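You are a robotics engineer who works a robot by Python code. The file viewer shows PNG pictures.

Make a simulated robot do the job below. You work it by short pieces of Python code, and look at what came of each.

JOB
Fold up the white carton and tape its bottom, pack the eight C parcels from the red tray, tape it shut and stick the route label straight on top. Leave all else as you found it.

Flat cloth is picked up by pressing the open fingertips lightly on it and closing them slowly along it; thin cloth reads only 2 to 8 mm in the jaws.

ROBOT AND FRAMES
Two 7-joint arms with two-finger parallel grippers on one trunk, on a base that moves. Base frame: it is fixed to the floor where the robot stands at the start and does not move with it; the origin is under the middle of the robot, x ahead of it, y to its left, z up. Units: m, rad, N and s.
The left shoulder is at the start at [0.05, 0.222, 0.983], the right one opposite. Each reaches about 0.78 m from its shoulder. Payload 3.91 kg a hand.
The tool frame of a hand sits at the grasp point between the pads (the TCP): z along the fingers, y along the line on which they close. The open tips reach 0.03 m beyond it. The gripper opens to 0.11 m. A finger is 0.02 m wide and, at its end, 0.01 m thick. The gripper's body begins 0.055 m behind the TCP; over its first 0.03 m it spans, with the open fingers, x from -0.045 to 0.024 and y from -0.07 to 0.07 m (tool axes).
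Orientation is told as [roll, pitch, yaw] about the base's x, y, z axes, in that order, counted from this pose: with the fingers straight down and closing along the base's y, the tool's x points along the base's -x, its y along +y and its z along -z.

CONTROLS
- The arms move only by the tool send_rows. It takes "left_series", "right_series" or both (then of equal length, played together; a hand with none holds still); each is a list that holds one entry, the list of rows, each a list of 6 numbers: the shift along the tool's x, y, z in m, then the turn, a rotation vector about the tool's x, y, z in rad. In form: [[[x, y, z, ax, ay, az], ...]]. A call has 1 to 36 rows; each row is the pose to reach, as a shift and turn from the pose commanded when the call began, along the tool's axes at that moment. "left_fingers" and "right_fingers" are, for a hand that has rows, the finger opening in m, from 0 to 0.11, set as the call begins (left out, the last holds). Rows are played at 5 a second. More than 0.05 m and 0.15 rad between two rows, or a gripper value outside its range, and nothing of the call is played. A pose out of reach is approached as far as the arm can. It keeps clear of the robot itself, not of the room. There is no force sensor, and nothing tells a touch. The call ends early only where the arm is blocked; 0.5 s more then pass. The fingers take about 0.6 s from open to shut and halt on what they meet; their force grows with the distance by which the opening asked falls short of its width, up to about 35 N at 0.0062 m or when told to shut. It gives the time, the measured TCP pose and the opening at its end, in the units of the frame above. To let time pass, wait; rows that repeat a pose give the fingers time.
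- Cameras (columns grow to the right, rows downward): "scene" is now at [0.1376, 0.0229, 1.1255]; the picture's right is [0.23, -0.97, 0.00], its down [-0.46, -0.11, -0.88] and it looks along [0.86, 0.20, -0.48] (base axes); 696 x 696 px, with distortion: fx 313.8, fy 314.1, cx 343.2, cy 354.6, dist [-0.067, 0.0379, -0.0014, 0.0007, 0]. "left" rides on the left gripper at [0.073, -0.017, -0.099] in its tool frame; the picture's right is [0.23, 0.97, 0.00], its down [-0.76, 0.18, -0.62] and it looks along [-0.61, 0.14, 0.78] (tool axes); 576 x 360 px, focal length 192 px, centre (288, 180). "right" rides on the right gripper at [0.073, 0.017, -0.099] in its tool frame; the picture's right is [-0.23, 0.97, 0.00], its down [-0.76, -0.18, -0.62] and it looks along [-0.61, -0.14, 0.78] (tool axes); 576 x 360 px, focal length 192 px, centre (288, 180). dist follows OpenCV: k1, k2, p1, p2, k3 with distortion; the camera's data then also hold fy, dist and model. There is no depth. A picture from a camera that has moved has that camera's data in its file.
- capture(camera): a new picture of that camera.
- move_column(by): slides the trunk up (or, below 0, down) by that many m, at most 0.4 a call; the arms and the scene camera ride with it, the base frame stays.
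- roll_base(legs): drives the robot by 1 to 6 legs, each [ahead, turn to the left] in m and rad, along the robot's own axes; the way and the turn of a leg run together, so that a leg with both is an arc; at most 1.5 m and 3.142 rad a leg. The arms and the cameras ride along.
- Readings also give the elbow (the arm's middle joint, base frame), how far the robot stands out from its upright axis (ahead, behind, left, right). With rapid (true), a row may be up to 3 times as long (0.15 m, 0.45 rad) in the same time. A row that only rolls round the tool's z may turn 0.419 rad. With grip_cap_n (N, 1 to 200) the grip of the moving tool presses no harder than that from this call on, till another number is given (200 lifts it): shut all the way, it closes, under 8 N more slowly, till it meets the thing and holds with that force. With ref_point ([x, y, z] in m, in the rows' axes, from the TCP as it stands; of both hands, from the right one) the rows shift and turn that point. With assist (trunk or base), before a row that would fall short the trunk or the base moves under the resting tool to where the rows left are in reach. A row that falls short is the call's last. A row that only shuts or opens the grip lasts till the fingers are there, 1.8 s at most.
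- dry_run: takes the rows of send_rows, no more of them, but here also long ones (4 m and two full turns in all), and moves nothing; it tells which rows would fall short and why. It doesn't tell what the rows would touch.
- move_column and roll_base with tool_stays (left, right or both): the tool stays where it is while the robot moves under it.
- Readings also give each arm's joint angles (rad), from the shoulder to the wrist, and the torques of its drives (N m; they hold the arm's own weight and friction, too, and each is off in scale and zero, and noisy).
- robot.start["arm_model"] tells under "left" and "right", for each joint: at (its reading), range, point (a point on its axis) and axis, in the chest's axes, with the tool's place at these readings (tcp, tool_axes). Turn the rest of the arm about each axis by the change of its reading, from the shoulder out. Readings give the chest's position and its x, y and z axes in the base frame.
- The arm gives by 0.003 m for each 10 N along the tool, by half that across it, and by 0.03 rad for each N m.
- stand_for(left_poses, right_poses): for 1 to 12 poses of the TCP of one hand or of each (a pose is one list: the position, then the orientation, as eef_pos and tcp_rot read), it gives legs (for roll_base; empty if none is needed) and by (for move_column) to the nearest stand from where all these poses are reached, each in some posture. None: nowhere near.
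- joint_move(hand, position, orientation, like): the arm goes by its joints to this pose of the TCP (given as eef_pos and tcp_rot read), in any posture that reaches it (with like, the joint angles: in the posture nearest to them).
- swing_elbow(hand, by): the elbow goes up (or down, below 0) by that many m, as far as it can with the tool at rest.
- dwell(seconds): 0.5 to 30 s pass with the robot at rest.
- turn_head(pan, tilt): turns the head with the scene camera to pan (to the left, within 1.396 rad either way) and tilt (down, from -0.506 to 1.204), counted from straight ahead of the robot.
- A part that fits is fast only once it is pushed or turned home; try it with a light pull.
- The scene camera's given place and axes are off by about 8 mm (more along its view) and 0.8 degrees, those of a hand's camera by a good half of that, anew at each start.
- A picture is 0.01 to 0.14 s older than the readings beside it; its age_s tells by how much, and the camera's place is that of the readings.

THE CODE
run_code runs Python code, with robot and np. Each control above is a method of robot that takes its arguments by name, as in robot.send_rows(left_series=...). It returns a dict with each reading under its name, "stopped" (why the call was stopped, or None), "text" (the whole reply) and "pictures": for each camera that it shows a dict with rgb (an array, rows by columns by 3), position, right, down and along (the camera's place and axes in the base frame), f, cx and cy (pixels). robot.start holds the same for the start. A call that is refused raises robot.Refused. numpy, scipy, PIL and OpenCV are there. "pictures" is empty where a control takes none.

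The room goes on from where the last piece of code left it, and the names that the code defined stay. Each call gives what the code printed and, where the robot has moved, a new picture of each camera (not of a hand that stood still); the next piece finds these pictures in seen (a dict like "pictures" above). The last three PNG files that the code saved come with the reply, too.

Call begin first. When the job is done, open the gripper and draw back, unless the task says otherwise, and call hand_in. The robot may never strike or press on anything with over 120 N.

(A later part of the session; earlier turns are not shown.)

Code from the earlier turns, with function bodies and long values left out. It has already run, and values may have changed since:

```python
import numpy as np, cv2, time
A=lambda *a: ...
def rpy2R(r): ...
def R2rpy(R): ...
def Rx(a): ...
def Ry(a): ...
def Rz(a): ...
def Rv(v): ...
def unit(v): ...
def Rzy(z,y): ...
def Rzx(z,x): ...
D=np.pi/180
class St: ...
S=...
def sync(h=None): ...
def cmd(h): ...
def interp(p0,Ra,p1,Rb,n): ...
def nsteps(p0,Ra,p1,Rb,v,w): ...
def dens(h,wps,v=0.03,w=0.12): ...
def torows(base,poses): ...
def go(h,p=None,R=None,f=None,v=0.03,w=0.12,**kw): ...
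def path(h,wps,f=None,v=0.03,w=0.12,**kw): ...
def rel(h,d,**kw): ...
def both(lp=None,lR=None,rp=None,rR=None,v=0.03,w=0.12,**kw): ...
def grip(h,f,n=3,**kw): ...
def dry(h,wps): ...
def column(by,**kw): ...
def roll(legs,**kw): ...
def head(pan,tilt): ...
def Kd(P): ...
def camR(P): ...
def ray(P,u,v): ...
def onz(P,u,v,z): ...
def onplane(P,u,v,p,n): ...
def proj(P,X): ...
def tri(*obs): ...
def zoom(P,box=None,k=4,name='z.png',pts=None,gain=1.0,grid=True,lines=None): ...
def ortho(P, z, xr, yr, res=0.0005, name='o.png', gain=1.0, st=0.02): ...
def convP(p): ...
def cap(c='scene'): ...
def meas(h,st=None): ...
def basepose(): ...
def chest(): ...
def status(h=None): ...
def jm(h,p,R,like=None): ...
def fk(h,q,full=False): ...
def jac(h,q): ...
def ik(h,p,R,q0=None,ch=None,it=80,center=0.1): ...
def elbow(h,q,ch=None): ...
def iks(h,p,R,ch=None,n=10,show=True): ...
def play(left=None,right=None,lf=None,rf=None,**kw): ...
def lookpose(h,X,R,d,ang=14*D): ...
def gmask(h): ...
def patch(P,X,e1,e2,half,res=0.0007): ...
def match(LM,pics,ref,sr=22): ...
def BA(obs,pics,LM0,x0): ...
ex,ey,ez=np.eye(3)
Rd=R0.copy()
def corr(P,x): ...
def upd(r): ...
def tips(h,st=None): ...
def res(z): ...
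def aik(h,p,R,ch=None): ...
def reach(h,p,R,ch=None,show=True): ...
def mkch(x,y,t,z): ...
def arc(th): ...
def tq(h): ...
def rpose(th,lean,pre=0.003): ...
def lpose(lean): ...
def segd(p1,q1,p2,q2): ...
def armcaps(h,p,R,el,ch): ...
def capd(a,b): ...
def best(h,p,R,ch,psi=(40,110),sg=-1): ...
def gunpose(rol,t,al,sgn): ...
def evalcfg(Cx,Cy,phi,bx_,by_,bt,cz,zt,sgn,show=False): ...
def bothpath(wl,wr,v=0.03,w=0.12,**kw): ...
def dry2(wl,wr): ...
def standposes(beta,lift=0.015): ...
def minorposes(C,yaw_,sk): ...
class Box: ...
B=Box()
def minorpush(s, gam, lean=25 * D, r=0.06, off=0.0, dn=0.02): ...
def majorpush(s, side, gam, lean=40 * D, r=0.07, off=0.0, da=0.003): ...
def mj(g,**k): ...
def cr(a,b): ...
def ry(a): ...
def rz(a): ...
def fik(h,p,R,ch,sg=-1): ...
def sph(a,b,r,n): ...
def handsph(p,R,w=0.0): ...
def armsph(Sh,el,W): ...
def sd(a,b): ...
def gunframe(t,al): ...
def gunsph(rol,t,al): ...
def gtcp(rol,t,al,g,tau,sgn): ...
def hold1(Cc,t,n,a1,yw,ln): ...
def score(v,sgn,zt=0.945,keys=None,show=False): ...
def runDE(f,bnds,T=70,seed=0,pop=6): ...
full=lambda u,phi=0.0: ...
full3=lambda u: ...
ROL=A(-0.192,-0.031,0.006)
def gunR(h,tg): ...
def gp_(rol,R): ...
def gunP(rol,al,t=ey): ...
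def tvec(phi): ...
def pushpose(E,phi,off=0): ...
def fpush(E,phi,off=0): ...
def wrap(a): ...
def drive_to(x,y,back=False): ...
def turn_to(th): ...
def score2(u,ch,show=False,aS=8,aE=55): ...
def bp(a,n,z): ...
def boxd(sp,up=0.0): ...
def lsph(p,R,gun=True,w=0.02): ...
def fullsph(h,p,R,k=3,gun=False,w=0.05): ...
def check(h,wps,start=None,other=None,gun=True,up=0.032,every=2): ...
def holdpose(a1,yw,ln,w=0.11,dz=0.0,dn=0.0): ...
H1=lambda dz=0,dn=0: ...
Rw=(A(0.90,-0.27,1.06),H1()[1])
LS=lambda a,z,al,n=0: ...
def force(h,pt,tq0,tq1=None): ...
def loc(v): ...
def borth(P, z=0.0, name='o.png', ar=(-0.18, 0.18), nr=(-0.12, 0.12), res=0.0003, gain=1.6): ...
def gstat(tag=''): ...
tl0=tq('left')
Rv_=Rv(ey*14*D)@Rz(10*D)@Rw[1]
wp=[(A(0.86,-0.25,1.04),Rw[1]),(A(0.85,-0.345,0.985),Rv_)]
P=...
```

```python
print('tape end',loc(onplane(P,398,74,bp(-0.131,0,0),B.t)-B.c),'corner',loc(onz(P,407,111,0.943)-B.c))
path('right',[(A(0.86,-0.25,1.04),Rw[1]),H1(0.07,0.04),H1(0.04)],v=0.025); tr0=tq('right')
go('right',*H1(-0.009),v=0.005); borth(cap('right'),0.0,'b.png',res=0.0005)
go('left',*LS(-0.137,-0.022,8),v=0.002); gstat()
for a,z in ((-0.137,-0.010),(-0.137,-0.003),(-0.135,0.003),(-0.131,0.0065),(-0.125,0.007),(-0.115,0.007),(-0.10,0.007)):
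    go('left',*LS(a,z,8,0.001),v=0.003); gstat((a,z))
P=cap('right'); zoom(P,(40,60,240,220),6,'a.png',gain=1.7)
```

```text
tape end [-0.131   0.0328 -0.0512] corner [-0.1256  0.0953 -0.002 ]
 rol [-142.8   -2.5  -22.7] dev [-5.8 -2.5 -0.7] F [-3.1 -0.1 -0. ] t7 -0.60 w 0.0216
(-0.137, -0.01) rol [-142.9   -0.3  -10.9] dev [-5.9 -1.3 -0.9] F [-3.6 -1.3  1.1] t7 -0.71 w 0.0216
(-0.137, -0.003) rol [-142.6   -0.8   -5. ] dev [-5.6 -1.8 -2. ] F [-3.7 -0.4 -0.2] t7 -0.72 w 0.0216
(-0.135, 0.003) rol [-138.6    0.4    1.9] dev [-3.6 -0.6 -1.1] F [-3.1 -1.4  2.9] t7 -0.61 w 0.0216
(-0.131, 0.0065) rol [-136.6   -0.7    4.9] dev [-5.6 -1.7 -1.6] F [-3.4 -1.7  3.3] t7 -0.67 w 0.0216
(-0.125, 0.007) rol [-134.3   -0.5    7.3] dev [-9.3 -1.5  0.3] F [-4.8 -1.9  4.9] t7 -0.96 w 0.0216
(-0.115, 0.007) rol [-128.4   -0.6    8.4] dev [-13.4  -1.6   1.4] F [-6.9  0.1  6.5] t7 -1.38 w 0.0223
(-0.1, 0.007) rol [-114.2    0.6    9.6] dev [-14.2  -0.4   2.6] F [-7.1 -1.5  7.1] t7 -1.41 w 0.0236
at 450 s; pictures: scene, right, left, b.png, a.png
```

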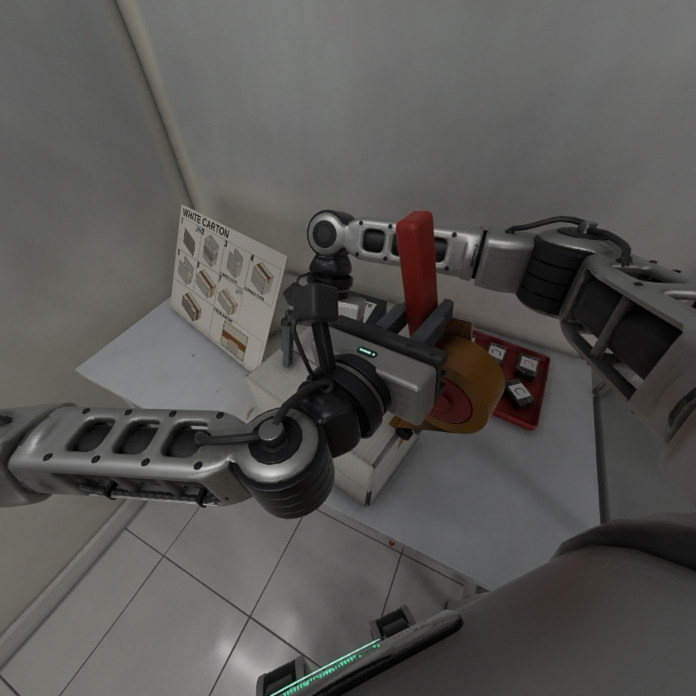

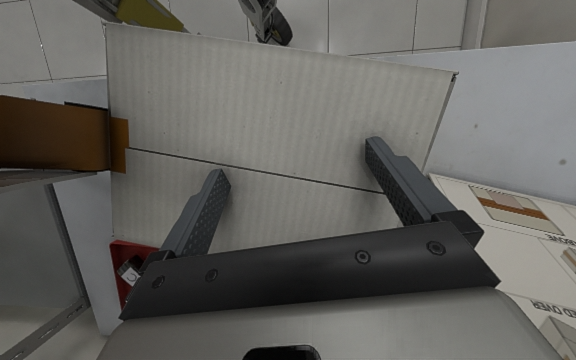

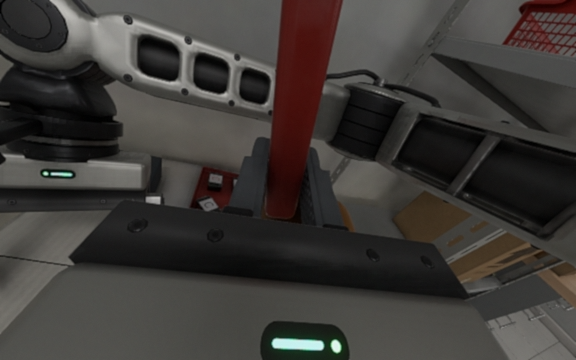

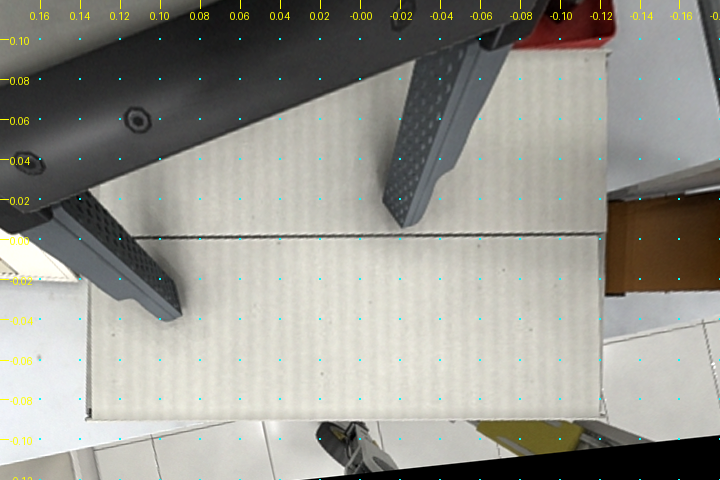

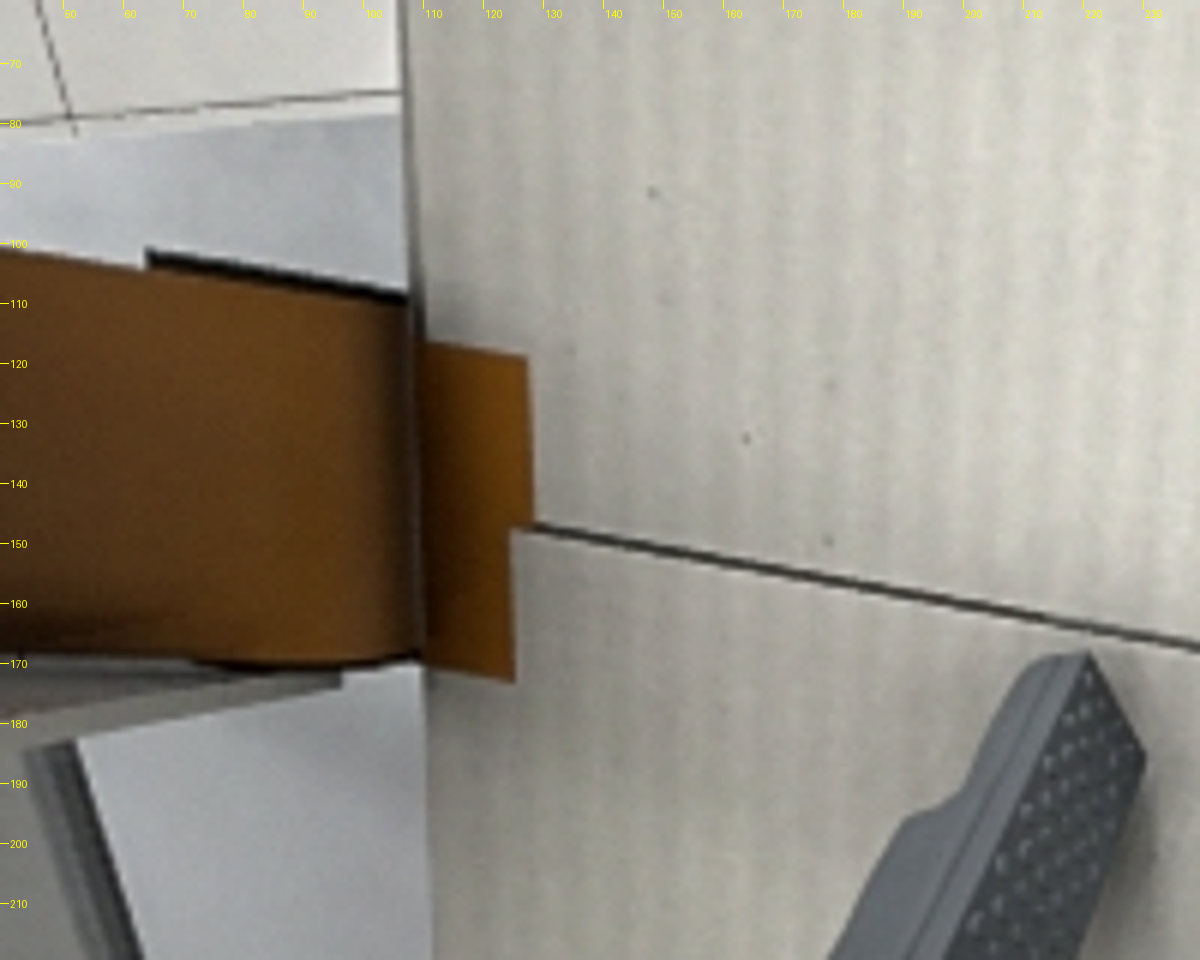

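```python
go('left',*LS(-0.128,0.008,8,0.001),v=0.004); gstat('back')
for a,z in ((-0.128,0.0115),(-0.122,0.0115),(-0.115,0.0115),(-0.108,0.0105)):
    go('left',*LS(a,z,8,0.001),v=0.003); gstat((a,z))
P=cap('right'); zoom(P,(40,60,240,220),5,'a.png',gain=1.7,pts=[meas('left')[0]+meas('left')[1]@(ROL+A(0,0,s*0.0255)) for s in(-1,1)])
```

```text
back rol [-130.9   -0.1    6.7] dev [-2.9 -1.1 -1.3] F [-2.7 -2.6  4.4] t7 -0.51 w 0.0221
(-0.128, 0.0115) rol [-132.2    0.5   11. ] dev [-4.2 -0.5 -0.5] F [-2.6 -1.6  3.1] t7 -0.50 w 0.022
(-0.122, 0.0115) rol [-130.6    1.4   12.5] dev [-8.6  0.4  1. ] F [-4.7 -1.5  6.4] t7 -0.92 w 0.0219
(-0.115, 0.0115) rol [-116.4    0.9   15.3] dev [-1.4 -0.1  3.8] F [-1.4 -1.   8.8] t7 -0.24 w 0.0219
(-0.108, 0.0105) rol [-109.3    0.8   14.4] dev [-1.3 -0.2  3.9] F [-1.6 -2.5 11.6] t7 -0.26 w 0.0219
at 455 s; pictures: scene, left, a.png
```

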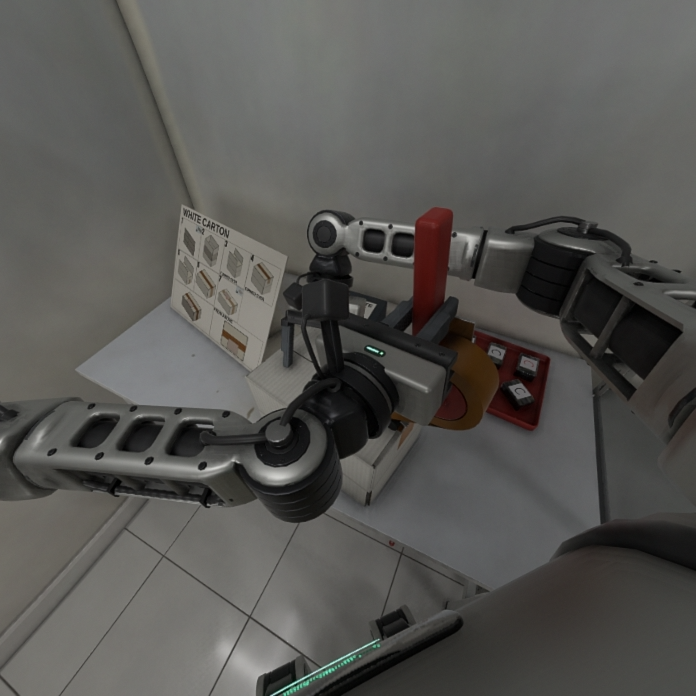

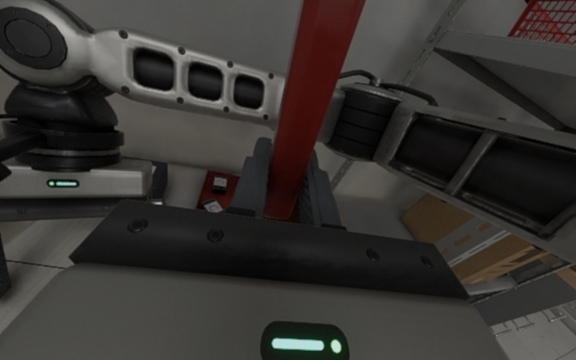

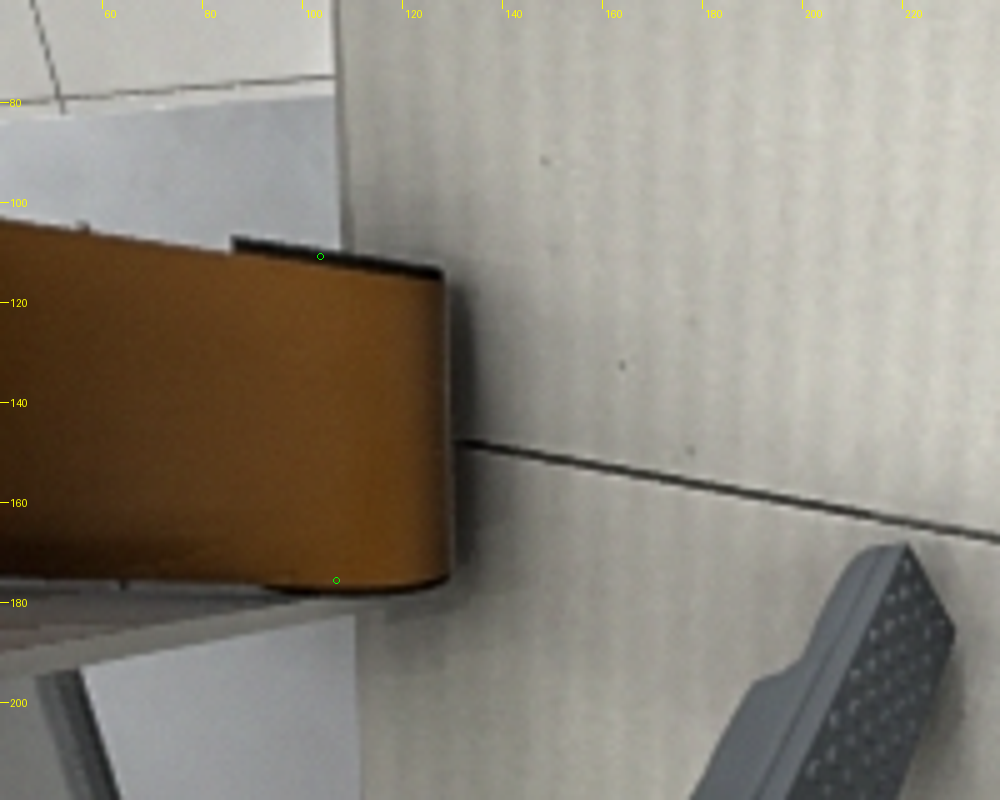

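```python
for a in (-0.098,-0.086,-0.074):
    go('left',*LS(a,0.0108,8,0.001),v=0.004); gstat(a)
P=cap(); zoom(P,(330,370,500,520),6,'a.png',gain=1.7)
# second hold: far flap, fingers shut, leaning to the far side
def H2(a,dz=0,dn=0.066,ln=38*D,yw=0.0):
    y=np.cos(yw)*B.t+np.sin(yw)*B.n; x0=cr(y,-ez); z=-np.cos(ln)*ez+np.sin(ln)*x0; R=np.column_stack([cr(y,z),y,z])
    return bp(a,dn,dz)-R@A(-0.009,0,0.029),R
for a2 in (0.04,-0.04,-0.07):
  for ln,yw in ((38,0),(30,-0.4),(40,0.5),(40,-0.6)):
    h2=H2(a2,ln=ln*D,yw=yw); s2,m2,q2=fullsph('right',*h2,k=4,w=0.06)
    d=[sd(fullsph('left',*LS(a,z,al),gun=True,w=0.02)[0],s2) for a,z,al in((-0.074,0.012,8),(-0.06,0.012,30),(-0.03,0.012,45),(0.02,0.012,55),(0.08,0.012,55),(0.143,-0.05,55),(0.15,-0.05,25))]
    print(a2,ln,yw,round(m2,2),np.round(d,3))
```

```text
-0.098 rol [-100.4    0.1   13.6] dev [-2.4 -0.9  2.8] F [-1.4 -1.6 10.5] t7 -0.22 w 0.0219
-0.086 rol [-86.8  -0.6  13.8] dev [-0.8 -1.6  3. ] F [-1.6 -2.4 10.6] t7 -0.25 w 0.0219
-0.074 rol [-75.6   0.3  14.9] dev [-1.6 -0.7  4.1] F [-1.3 -1.7 10. ] t7 -0.20 w 0.0219
0.04 38 0 0.53 [0.078 0.033 0.006 0.005 0.038 0.075 0.04 ]
0.04 30 -0.4 0.38 [ 0.077  0.015 -0.013 -0.011  0.011  0.049  0.016]
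0.04 40 0.5 0.79 [0.05  0.025 0.005 0.011 0.047 0.087 0.054]
0.04 40 -0.6 0.12 [0.031 0.037 0.012 0.003 0.011 0.038 0.01 ]
-0.04 38 0 0.58 [ 0.029 -0.001  0.007  0.045  0.082  0.14   0.097]
-0.04 30 -0.4 0.43 [ 0.014 -0.021 -0.009  0.019  0.057  0.112  0.065]
-0.04 40 0.5 0.79 [ 0.018 -0.     0.014  0.062  0.097  0.155  0.111]
-0.04 40 -0.6 0.22 [0.038 0.004 0.004 0.017 0.05  0.099 0.054]
-0.07 38 0 0.58 [ 0.012 -0.003  0.023  0.061  0.107  0.166  0.12 ]
-0.07 30 -0.4 0.44 [-0.006 -0.022  0.009  0.036  0.081  0.138  0.089]
-0.07 40 0.5 0.71 [0.01  0.001 0.031 0.077 0.12  0.183 0.137]
-0.07 40 -0.6 0.24 [ 0.019 -0.002  0.012  0.031  0.072  0.125  0.078]
at 458 s; pictures: scene, left, a.png
```

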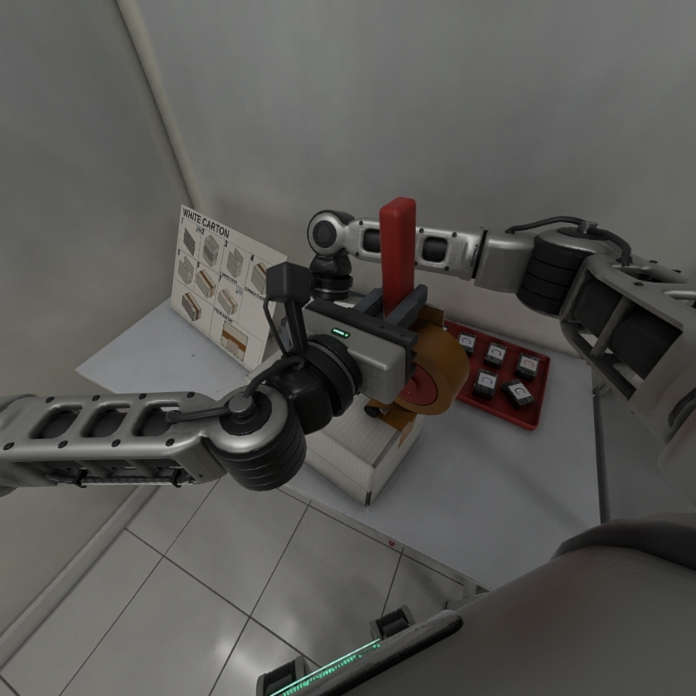

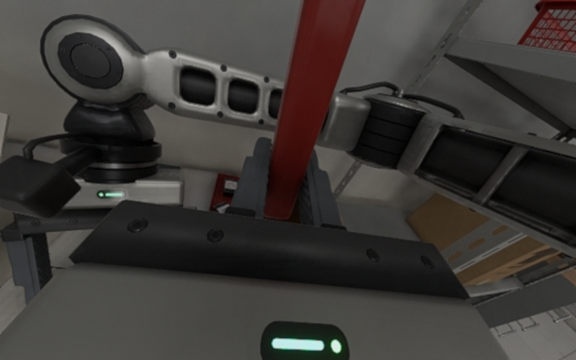

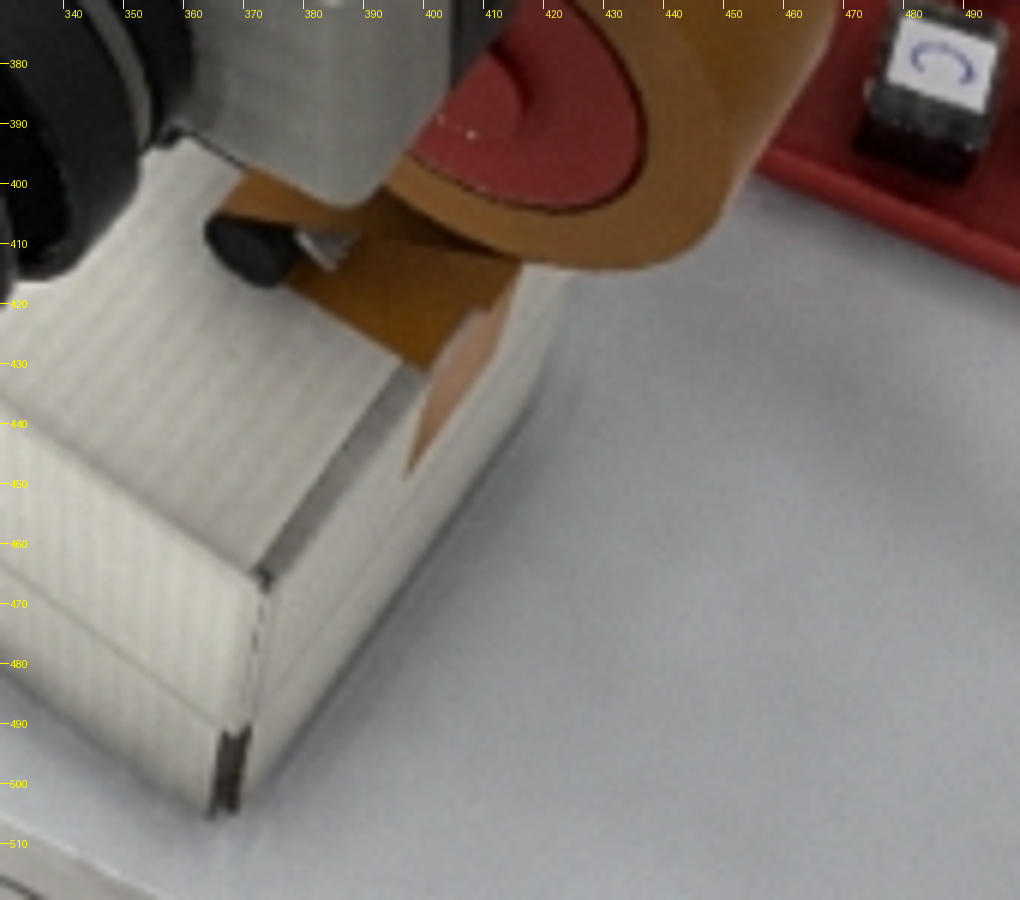

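```python
Rw2=(bp(-0.03,0.17,0.075),Rv(B.t*10*D)@Rz(-B.phi)@Rv(ey*25*D)@Rd)
wp=[H1(0.0),H1(0.03,0.03),H1(0.04,0.10),Rw2]
check('right',wp,up=0.0)
path('right',wp[:1],v=0.003); gstat('released'); path('right',wp[1:],v=0.02); gstat('away')
P=cap('right'); borth(P,0.0,'b.png',res=0.0005)
```

```text
right 10 min margin,other,box,card,post [0.328 0.035 0.    0.129 0.128] at [5 0 0 4 9]
released rol [-75.2   1.4  14.3] dev [-1.2  0.4  3.5] F [-1.4 -2.1 11.3] t7 -0.21 w 0.0219
away rol [-74.3   1.5  14.3] dev [-0.3  0.5  3.5] F [-1.3 -2.8 11.8] t7 -0.17 w 0.0219
at 463 s; pictures: scene, right, b.png
```

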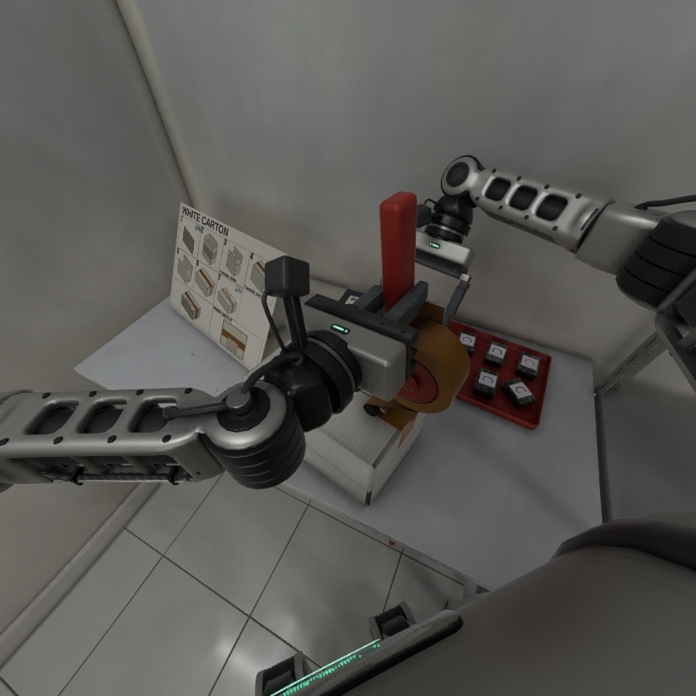

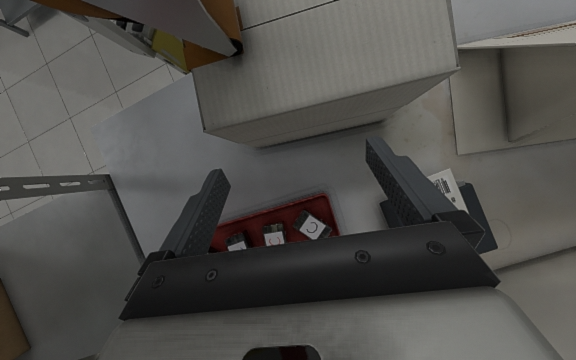

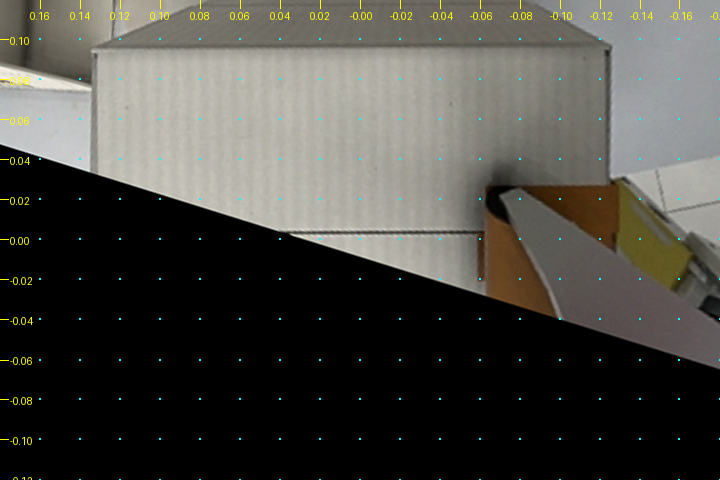

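```python
wp=[LS(0.0,0.0108,12,0.002),LS(0.11,0.0108,15,0.002),LS(0.12,0.0108,55,0.002),LS(0.143,0,55,0.002),LS(0.143,-0.05,55,0.002),LS(0.15,-0.05,25,0.002)]
check('left',wp,up=0); dry('left',wp)
for a,al in ((-0.05,10),(-0.02,12),(0.01,13)):
    go('left',*LS(a,0.0108,al,0.002),v=0.004,w=0.02); gstat(a)
status('left')
```

```text
left 22 min margin,other,box,card,post [-0.258  0.094 -0.011  0.042  0.367] at [16  2 10 16  0]
every row is in reach
-0.05 rol [-49.6   3.   13.2] dev [0.4 1.  2.4] F [-1.2 -1.  12. ] t7 -0.20 w 0.0219
-0.02 rol [-21.1   2.7  14.5] dev [-1.1  0.7  3.7] F [-1.2  0.8  9. ] t7 -0.26 w 0.0219
0.01 rol [ 9.2  2.1 15.6] dev [-0.8  0.1  4.8] F [-1.6  3.   8.1] t7 -0.34 w 0.0219
left p [ 0.7019 -0.0927  1.1547] z [ 0.98 -0.2   0.  ] y [-0.2  -0.95  0.22] w 0.0219 err mm [-0.8 -1.5  4.8] deg [ 0.2 -0.2  0.1] 
   q [1.243, 0.459, -1.532, 2.054, -0.257, -0.578, -1.415] elb [0.299 0.139 1.145] tq [9.43, 0.32, 4.47, 0.21, 0.03, -0.04, -0.11]
t 469.6 base [ 0.3175 -0.3202  0.793 ] chest z 1.235
at 470 s; pictures: scene, left
```

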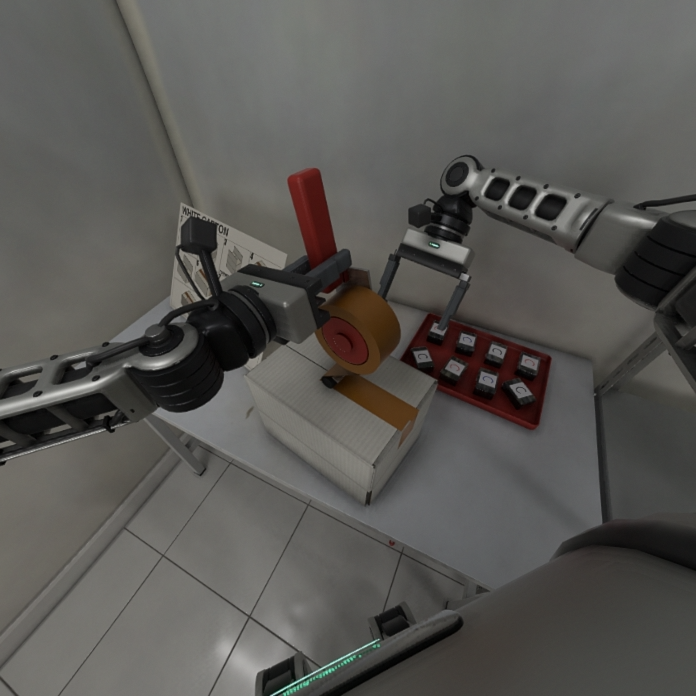

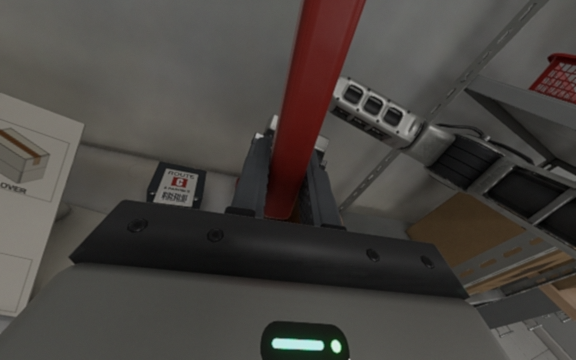

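```python
for a,al in ((0.04,14),(0.07,15),(0.095,15)):
    go('left',*LS(a,0.0108,al,0.002),v=0.004,w=0.02); gstat(a)
def H3(a,dz,ln=25*D):
    R=Rzx(-np.cos(ln)*ez+np.sin(ln)*B.t,-B.t-ez); return bp(a,0,dz)-R@A(0.009,0,0.029),R
wp=[(bp(-0.10,0.10,0.085),Rv(-ez*(B.phi-45*D))@Rd),H3(-0.07,0.05),H3(-0.07,0.01)]
check('right',wp,up=0)
if 'every' in dry('right',wp)['text']:
    path('right',wp,f=0.09); tr0=tq('right')
    for dz in (0.003,0.0,-0.003,-0.005):
        go('right',*H3(-0.07,dz),v=0.004); p,R=meas('right'); c=p+R@A(0.009,0,0.029); print(dz,np.round(loc(c-B.c)*1000,1),np.round(loc(force('right',c,tr0)),1))
status()
```

```text
0.04 rol [39.3  4.5 14. ] dev [-0.7  2.5  3.2] F [-1.9  9.8  2.6] t7 -0.34 w 0.0219
0.07 rol [69.3  2.9 14.3] dev [-0.7  0.9  3.5] F [-1.3 15.2  0.5] t7 -0.23 w 0.0219
0.095 rol [91.   0.7 14.8] dev [-4.  -1.3  4. ] F [-2.3 16.9  0. ] t7 -0.41 w 0.0219
right 19 min margin,other,box,card,post [0.069 0.06  0.01  0.218 0.065] at [16 10 18  0 18]
every row is in reach
0.003 [-71.5   0.    3.3] [-0.5 -0.1  0.8]
0.0 [-72.1  -0.9  -1.2] [-1.4  0.2  2.6]
-0.003 [-71.8  -1.1  -1.4] [-4.5  0.8 10.2]
-0.005 [-71.9  -1.3  -1.5] [-5.1  1.  13.6]
left p [ 0.7201 -0.0038  1.153 ] z [ 0.98 -0.2   0.  ] y [-0.2  -0.95  0.26] w 0.0219 err mm [-1.4 -2.5  3.7] deg [ 0.  -0.3  0.1] 
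   q [1.225, 0.565, -1.45, 1.843, -0.267, -0.258, -1.342] elb [0.272 0.149 1.153] tq [10.44, 0.21, 5.34, 1.14, -0.06, 0.0, -0.04]
right p [ 0.6852 -0.1886  0.9736] z [ 0.09  0.41 -0.91] y [-0.98  0.21 -0.  ] w 0.09 err mm [-1.7 -1.6  3.5] deg [ 0.  -0.1 -0.1] 
   q [1.15, 1.119, -1.529, 2.396, 0.887, -1.161, 0.805] elb [ 0.797 -0.527  1.182] tq [5.14, 1.58, 0.88, -0.19, -0.2, 0.53, 0.02]
t 481.9 base [ 0.3175 -0.3203  0.793 ] chest z 1.2391
at 482 s; pictures: scene, right, left
```

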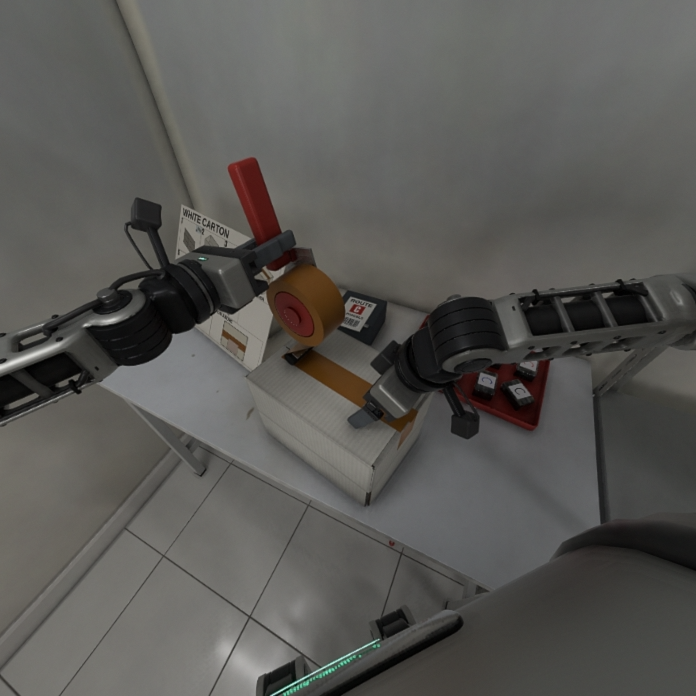

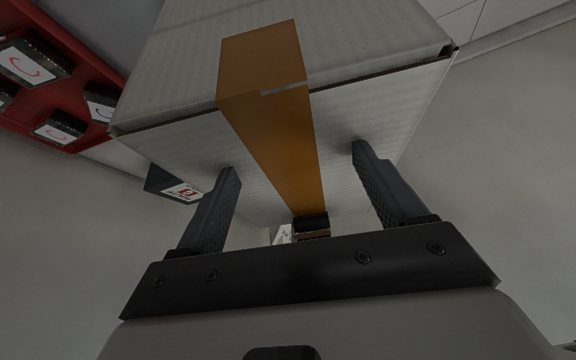

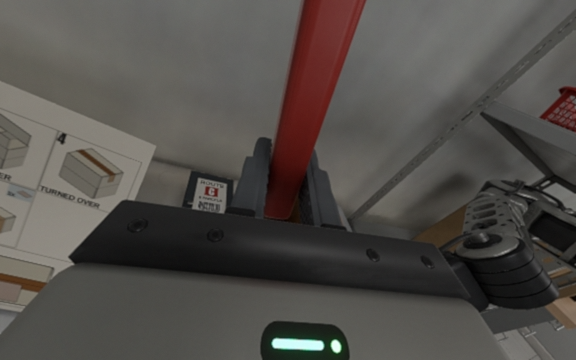

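```python
go('left',*LS(0.108,0.0108,15,0.002),v=0.004); gstat()
go('left',*LS(0.108,0.0155,15,0.002),v=0.002); gstat()
for al in (25,35,45,58):
    go('left',*LS(0.108,0.0155,al,0.002),w=0.03); tl0=tq('left'); gstat(al); print(S.last['left_joint angles'])
P=cap('right'); zoom(P,(260,180,370,250),8,'a.png',gain=2.0)
```

```text
rol [106.2   2.2  15.7] dev [-1.8  0.2  4.9] F [-2.1 16.9 -2.8] t7 -0.36 w 0.0219
 rol [106.9   2.   16. ] dev [-1.1  0.   0.5] F [-1.5 18.8 -9.5] t7 -0.12 w 0.0219
25 rol [108.   -0.5  14.6] dev [ 0.  -2.5 -0.9] F [ 0.  0. -0.] t7 0.00 w 0.0219
[1.211, 0.585, -1.401, 1.702, -0.19, -0.089, -1.246]
35 rol [106.4   0.7  15. ] dev [-1.6 -1.3 -0.5] F [ 0.  0. -0.] t7 0.00 w 0.0219
[1.178, 0.574, -1.36, 1.583, -0.124, 0.024, -1.166]
45 rol [105.9   2.   14.7] dev [-2.1 -0.  -0.8] F [ 0.  0. -0.] t7 0.00 w 0.0219
[1.155, 0.546, -1.346, 1.436, -0.052, 0.154, -1.084]
58 rol [109.5   2.4  15.8] dev [1.5 0.4 0.3] F [ 0.  0. -0.] t7 0.00 w 0.0219
[1.141, 0.501, -1.36, 1.246, 0.03, 0.297, -0.963]
at 491 s; pictures: scene, left, a.png
```

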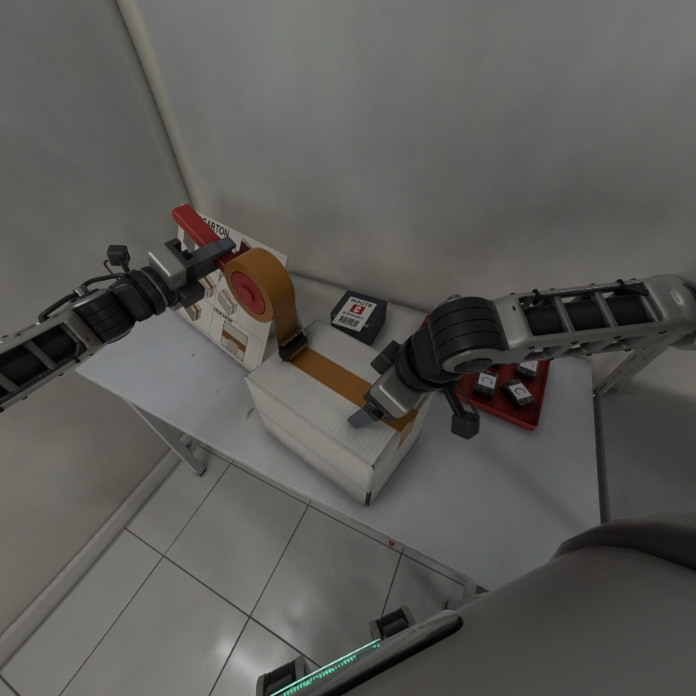

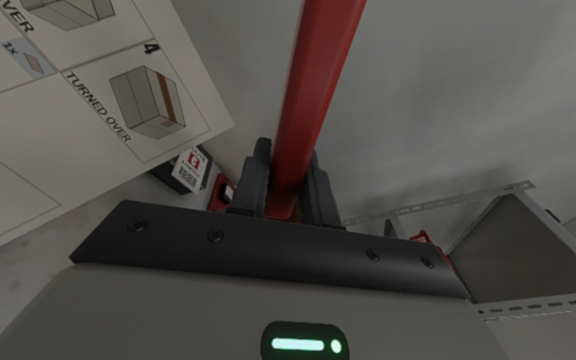

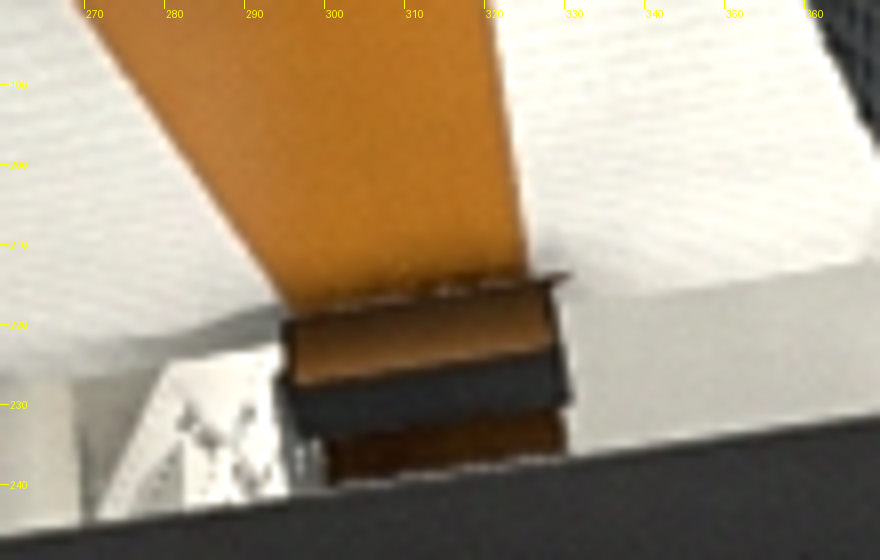

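```python
for a,z in ((0.108,0.009),(0.118,0.009),(0.127,0.009),(0.133,0.007),(0.137,0.002),(0.139,-0.004),(0.139,-0.012)):
    go('left',*LS(a,z,58,0.002),v=0.003); gstat((a,z))
```

```text
(0.108, 0.009) rol [105.4   1.2  13.7] dev [-2.6 -0.8  4.7] F [ 1.1 -1.1  5.6] t7 -0.70 w 0.0219
(0.118, 0.009) rol [114.6   0.9  13.2] dev [-3.4 -1.1  4.2] F [-0.5 -0.3  5.3] t7 -0.87 w 0.0219
(0.127, 0.009) rol [123.5   0.6  13.6] dev [-3.5 -1.4  4.6] F [-0.8  0.   4.6] t7 -0.81 w 0.0219
(0.133, 0.007) rol [127.6   1.6  13.3] dev [-5.4 -0.4  6.3] F [-0.5 -1.   6.6] t7 -1.07 w 0.0219
(0.137, 0.002) rol [130.2   2.5  12.4] dev [-6.8  0.5 10.4] F [-0.9 -1.   8.8] t7 -1.46 w 0.022
(0.139, -0.004) rol [132.8   2.4   6.8] dev [-6.2  0.4 10.8] F [ 1.1 -0.9 10.1] t7 -1.43 w 0.0227
(0.139, -0.012) rol [132.6   2.1  -0.5] dev [-6.4  0.1 11.5] F [ 1.3 -1.1 11.2] t7 -1.57 w 0.0237
at 497 s; pictures: scene, left
```

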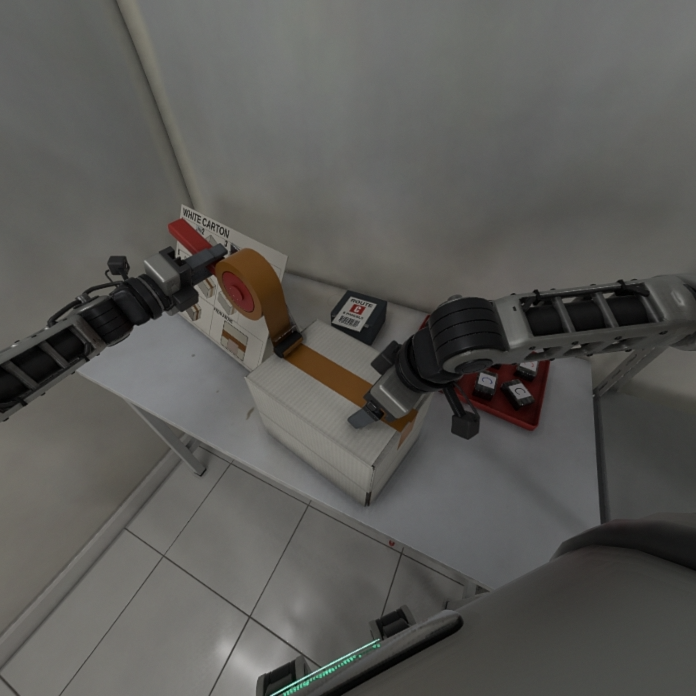

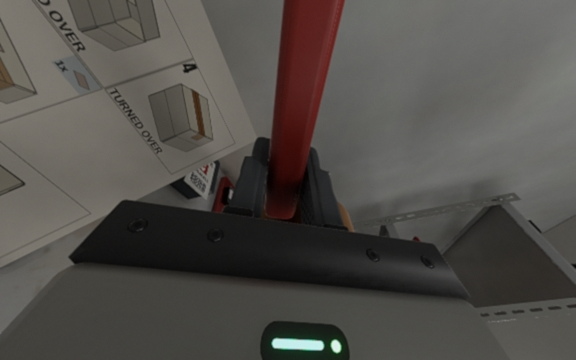

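```python
for a,z in ((0.135,0.008),(0.141,0.008),(0.146,0.005),(0.148,-0.002),(0.147,-0.008),(0.144,-0.008),(0.141,-0.008)):
    go('left',*LS(a,z,58,0.002),v=0.003); gstat((a,z))
```

```text
(0.135, 0.008) rol [135.    2.3   9.1] dev [-0.   0.3  1.1] F [-0.3 -0.6  4.1] t7 -0.64 w 0.0226
(0.141, 0.008) rol [140.    2.2   7.3] dev [-1.   0.2 -0.7] F [-0.5 -0.4  5.2] t7 -0.84 w 0.0226
(0.146, 0.005) rol [147.7   1.1   6.5] dev [ 1.7 -0.9  1.5] F [ 2.8 -0.4  7.3] t7 -0.73 w 0.0226
(0.148, -0.002) rol [151.9  -0.3  -7.7] dev [ 3.9 -2.3 -5.7] F [ 1.7 -1.2 -0.3] t7 0.26 w 0.022
(0.147, -0.008) rol [152.7   0.8 -13.3] dev [ 5.7 -1.2 -5.3] F [ 2.8 -0.6  0.3] t7 0.34 w 0.022
(0.144, -0.008) rol [151.7  -0.2 -14.3] dev [ 7.7 -2.2 -6.3] F [5.2 0.7 0.1] t7 0.70 w 0.022
(0.141, -0.008) rol [150.2   1.7 -16.6] dev [ 9.2 -0.3 -8.6] F [6.2 0.1 0. ] t7 0.86 w 0.0221
at 504 s; pictures: scene, left
```

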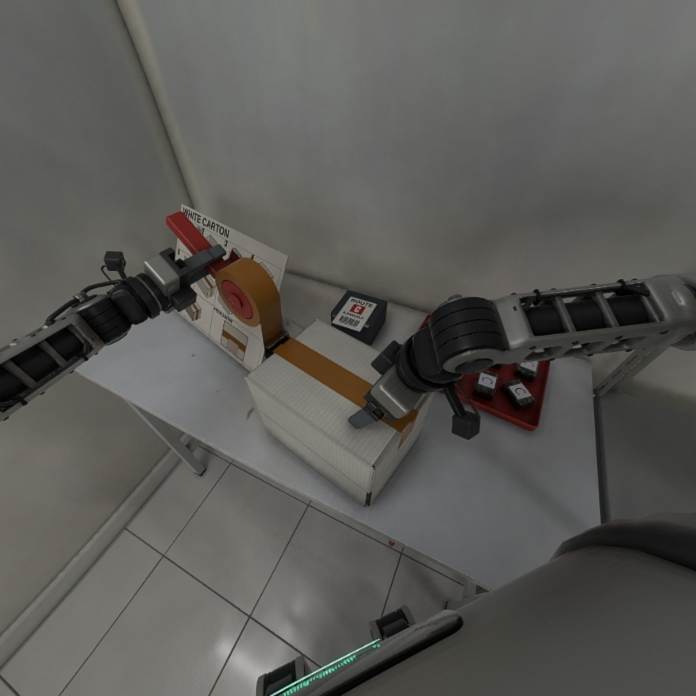

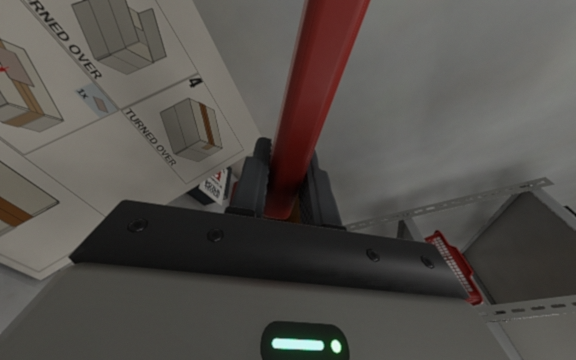

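```python
for a,z in ((0.143,-0.012),(0.143,-0.022),(0.143,-0.034),(0.143,-0.046)):
    go('left',*LS(a,z,58,0.002),v=0.003); gstat((a,z))
check('left',[LS(0.15,-0.05,20,0.002)],up=0)
```

```text
(0.143, -0.012) rol [150.9   0.2 -18.8] dev [ 7.9 -1.8 -6.8] F [ 5.  -0.4 -0.2] t7 0.69 w 0.0217
(0.143, -0.022) rol [150.2  -2.2 -29.6] dev [ 7.2 -4.2 -7.6] F [ 4.8 -0.   0. ] t7 0.65 w 0.0217
(0.143, -0.034) rol [148.9   0.3 -39.6] dev [ 5.9 -1.7 -5.6] F [ 5.1 -0.7  0.3] t7 0.64 w 0.0217
(0.143, -0.046) rol [150.4   1.2 -55.8] dev [ 7.4 -0.8 -9.8] F [ 6.1 -0.8  0.6] t7 0.73 w 0.0217
left 6 min margin,other,box,card,post [-0.239  0.137 -0.009  0.048  0.581] at [0 5 5 0 5]
at 508 s; pictures: scene, left
```

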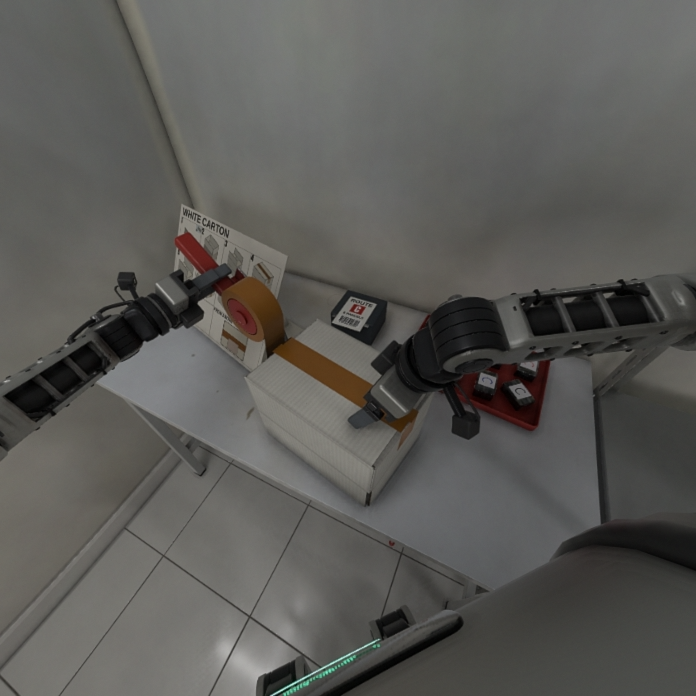

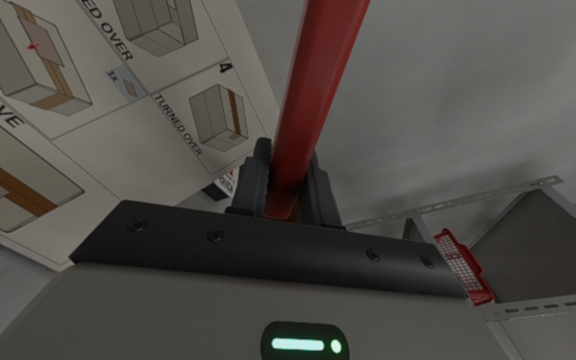

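```python
go('left',*LS(0.143,-0.053,58,0.002),v=0.003); gstat()
for al in (50,44,40,36,32,28):
    go('left',*LS(0.143,-0.053,al,0.002),w=0.025); gstat(al)
```

```text
rol [151.2   1.3 -58.5] dev [ 8.2 -0.7 -5.5] F [ 5.2 -0.7  0.8] t7 0.58 w 0.0217
50 rol [150.5   1.5 -57.8] dev [ 7.5 -0.5 -4.8] F [ 3.6 -0.8  0.2] t7 0.51 w 0.0217
44 rol [150.1   1.4 -56.5] dev [ 7.1 -0.6 -3.5] F [ 2.3 -0.5  0.5] t7 0.32 w 0.0217
40 rol [151.1   2.3 -55.6] dev [ 8.1  0.3 -2.6] F [ 5.7 -2.3  3.8] t7 0.58 w 0.0217
36 rol [155.7   1.  -56.4] dev [12.7 -1.  -3.4] F [ 7.5 -1.   5.5] t7 0.88 w 0.0217
32 rol [158.    1.4 -53.6] dev [15.  -0.6 -0.6] F [ 7.6 -2.4  8.1] t7 0.81 w 0.0219
28 rol [159.1   0.9 -52.6] dev [16.1 -1.1  0.4] F [ 8.6 -4.2 13.4] t7 0.87 w 0.0224
at 515 s; pictures: scene, left
```

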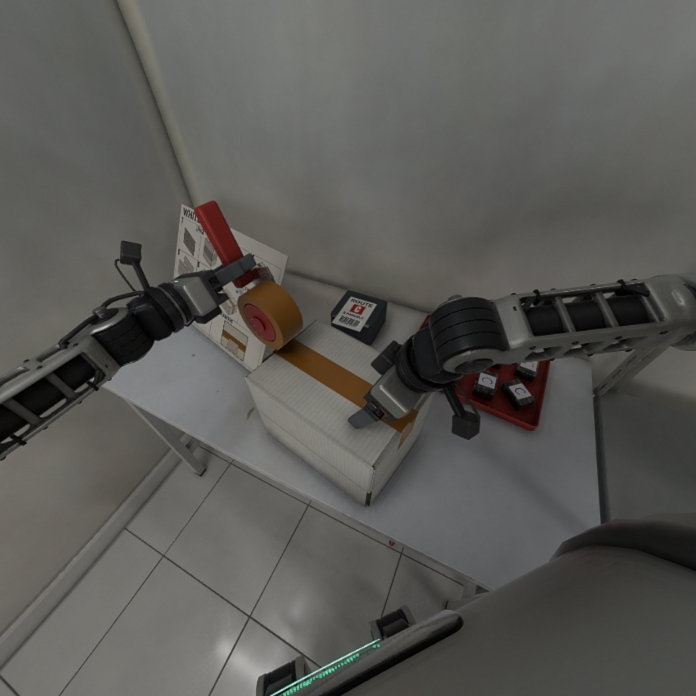

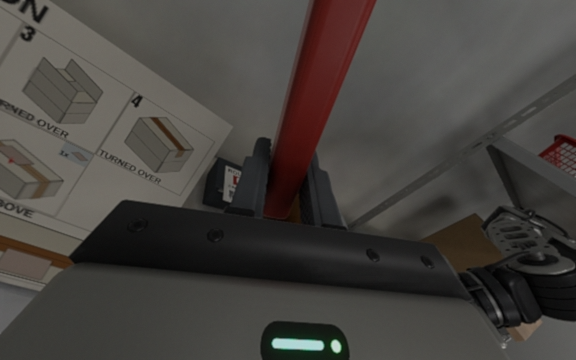

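```python
for a,z,al in ((0.155,-0.053,30),(0.165,-0.053,30),(0.172,-0.054,30),(0.180,-0.055,30),(0.188,-0.056,30),(0.184,-0.056,30)):
    go('left',*LS(a,z,al,0.002),v=0.003,w=0.025); gstat((a,z,al))
head(-0.05,0.75); P=cap(); u,v=proj(P,bp(0.16,0,-0.03))[0]
zoom(P,(u-50,v-60,u+60,v+40),9,'a.png',gain=1.8)
```

```text
(0.155, -0.053, 30) rol [159.2   0.4 -53.8] dev [ 4.2 -1.6 -0.8] F [ 2.5 -3.   5.2] t7 0.12 w 0.0222
(0.165, -0.053, 30) rol [166.9   1.3 -56.5] dev [ 1.9 -0.7 -3.5] F [ 0.  -0.9  0.3] t7 -0.02 w 0.0219
(0.172, -0.054, 30) rol [173.    1.6 -54.7] dev [ 1.  -0.4 -0.7] F [ 0.5 -1.7  1.2] t7 0.02 w 0.0219
(0.18, -0.055, 30) rol [181.3   1.6 -56. ] dev [ 1.3 -0.4 -1. ] F [ 0.6 -1.9  1. ] t7 0.06 w 0.0219
(0.188, -0.056, 30) rol [188.8   1.8 -56. ] dev [ 0.8 -0.2 -0. ] F [ 0.5 -0.3  0.6] t7 0.05 w 0.0219
(0.184, -0.056, 30) rol [186.1   0.4 -56.7] dev [ 2.1 -1.6 -0.7] F [ 0.3 -0.6  0.4] t7 0.04 w 0.0219
at 523 s; pictures: scene, left, a.png
```

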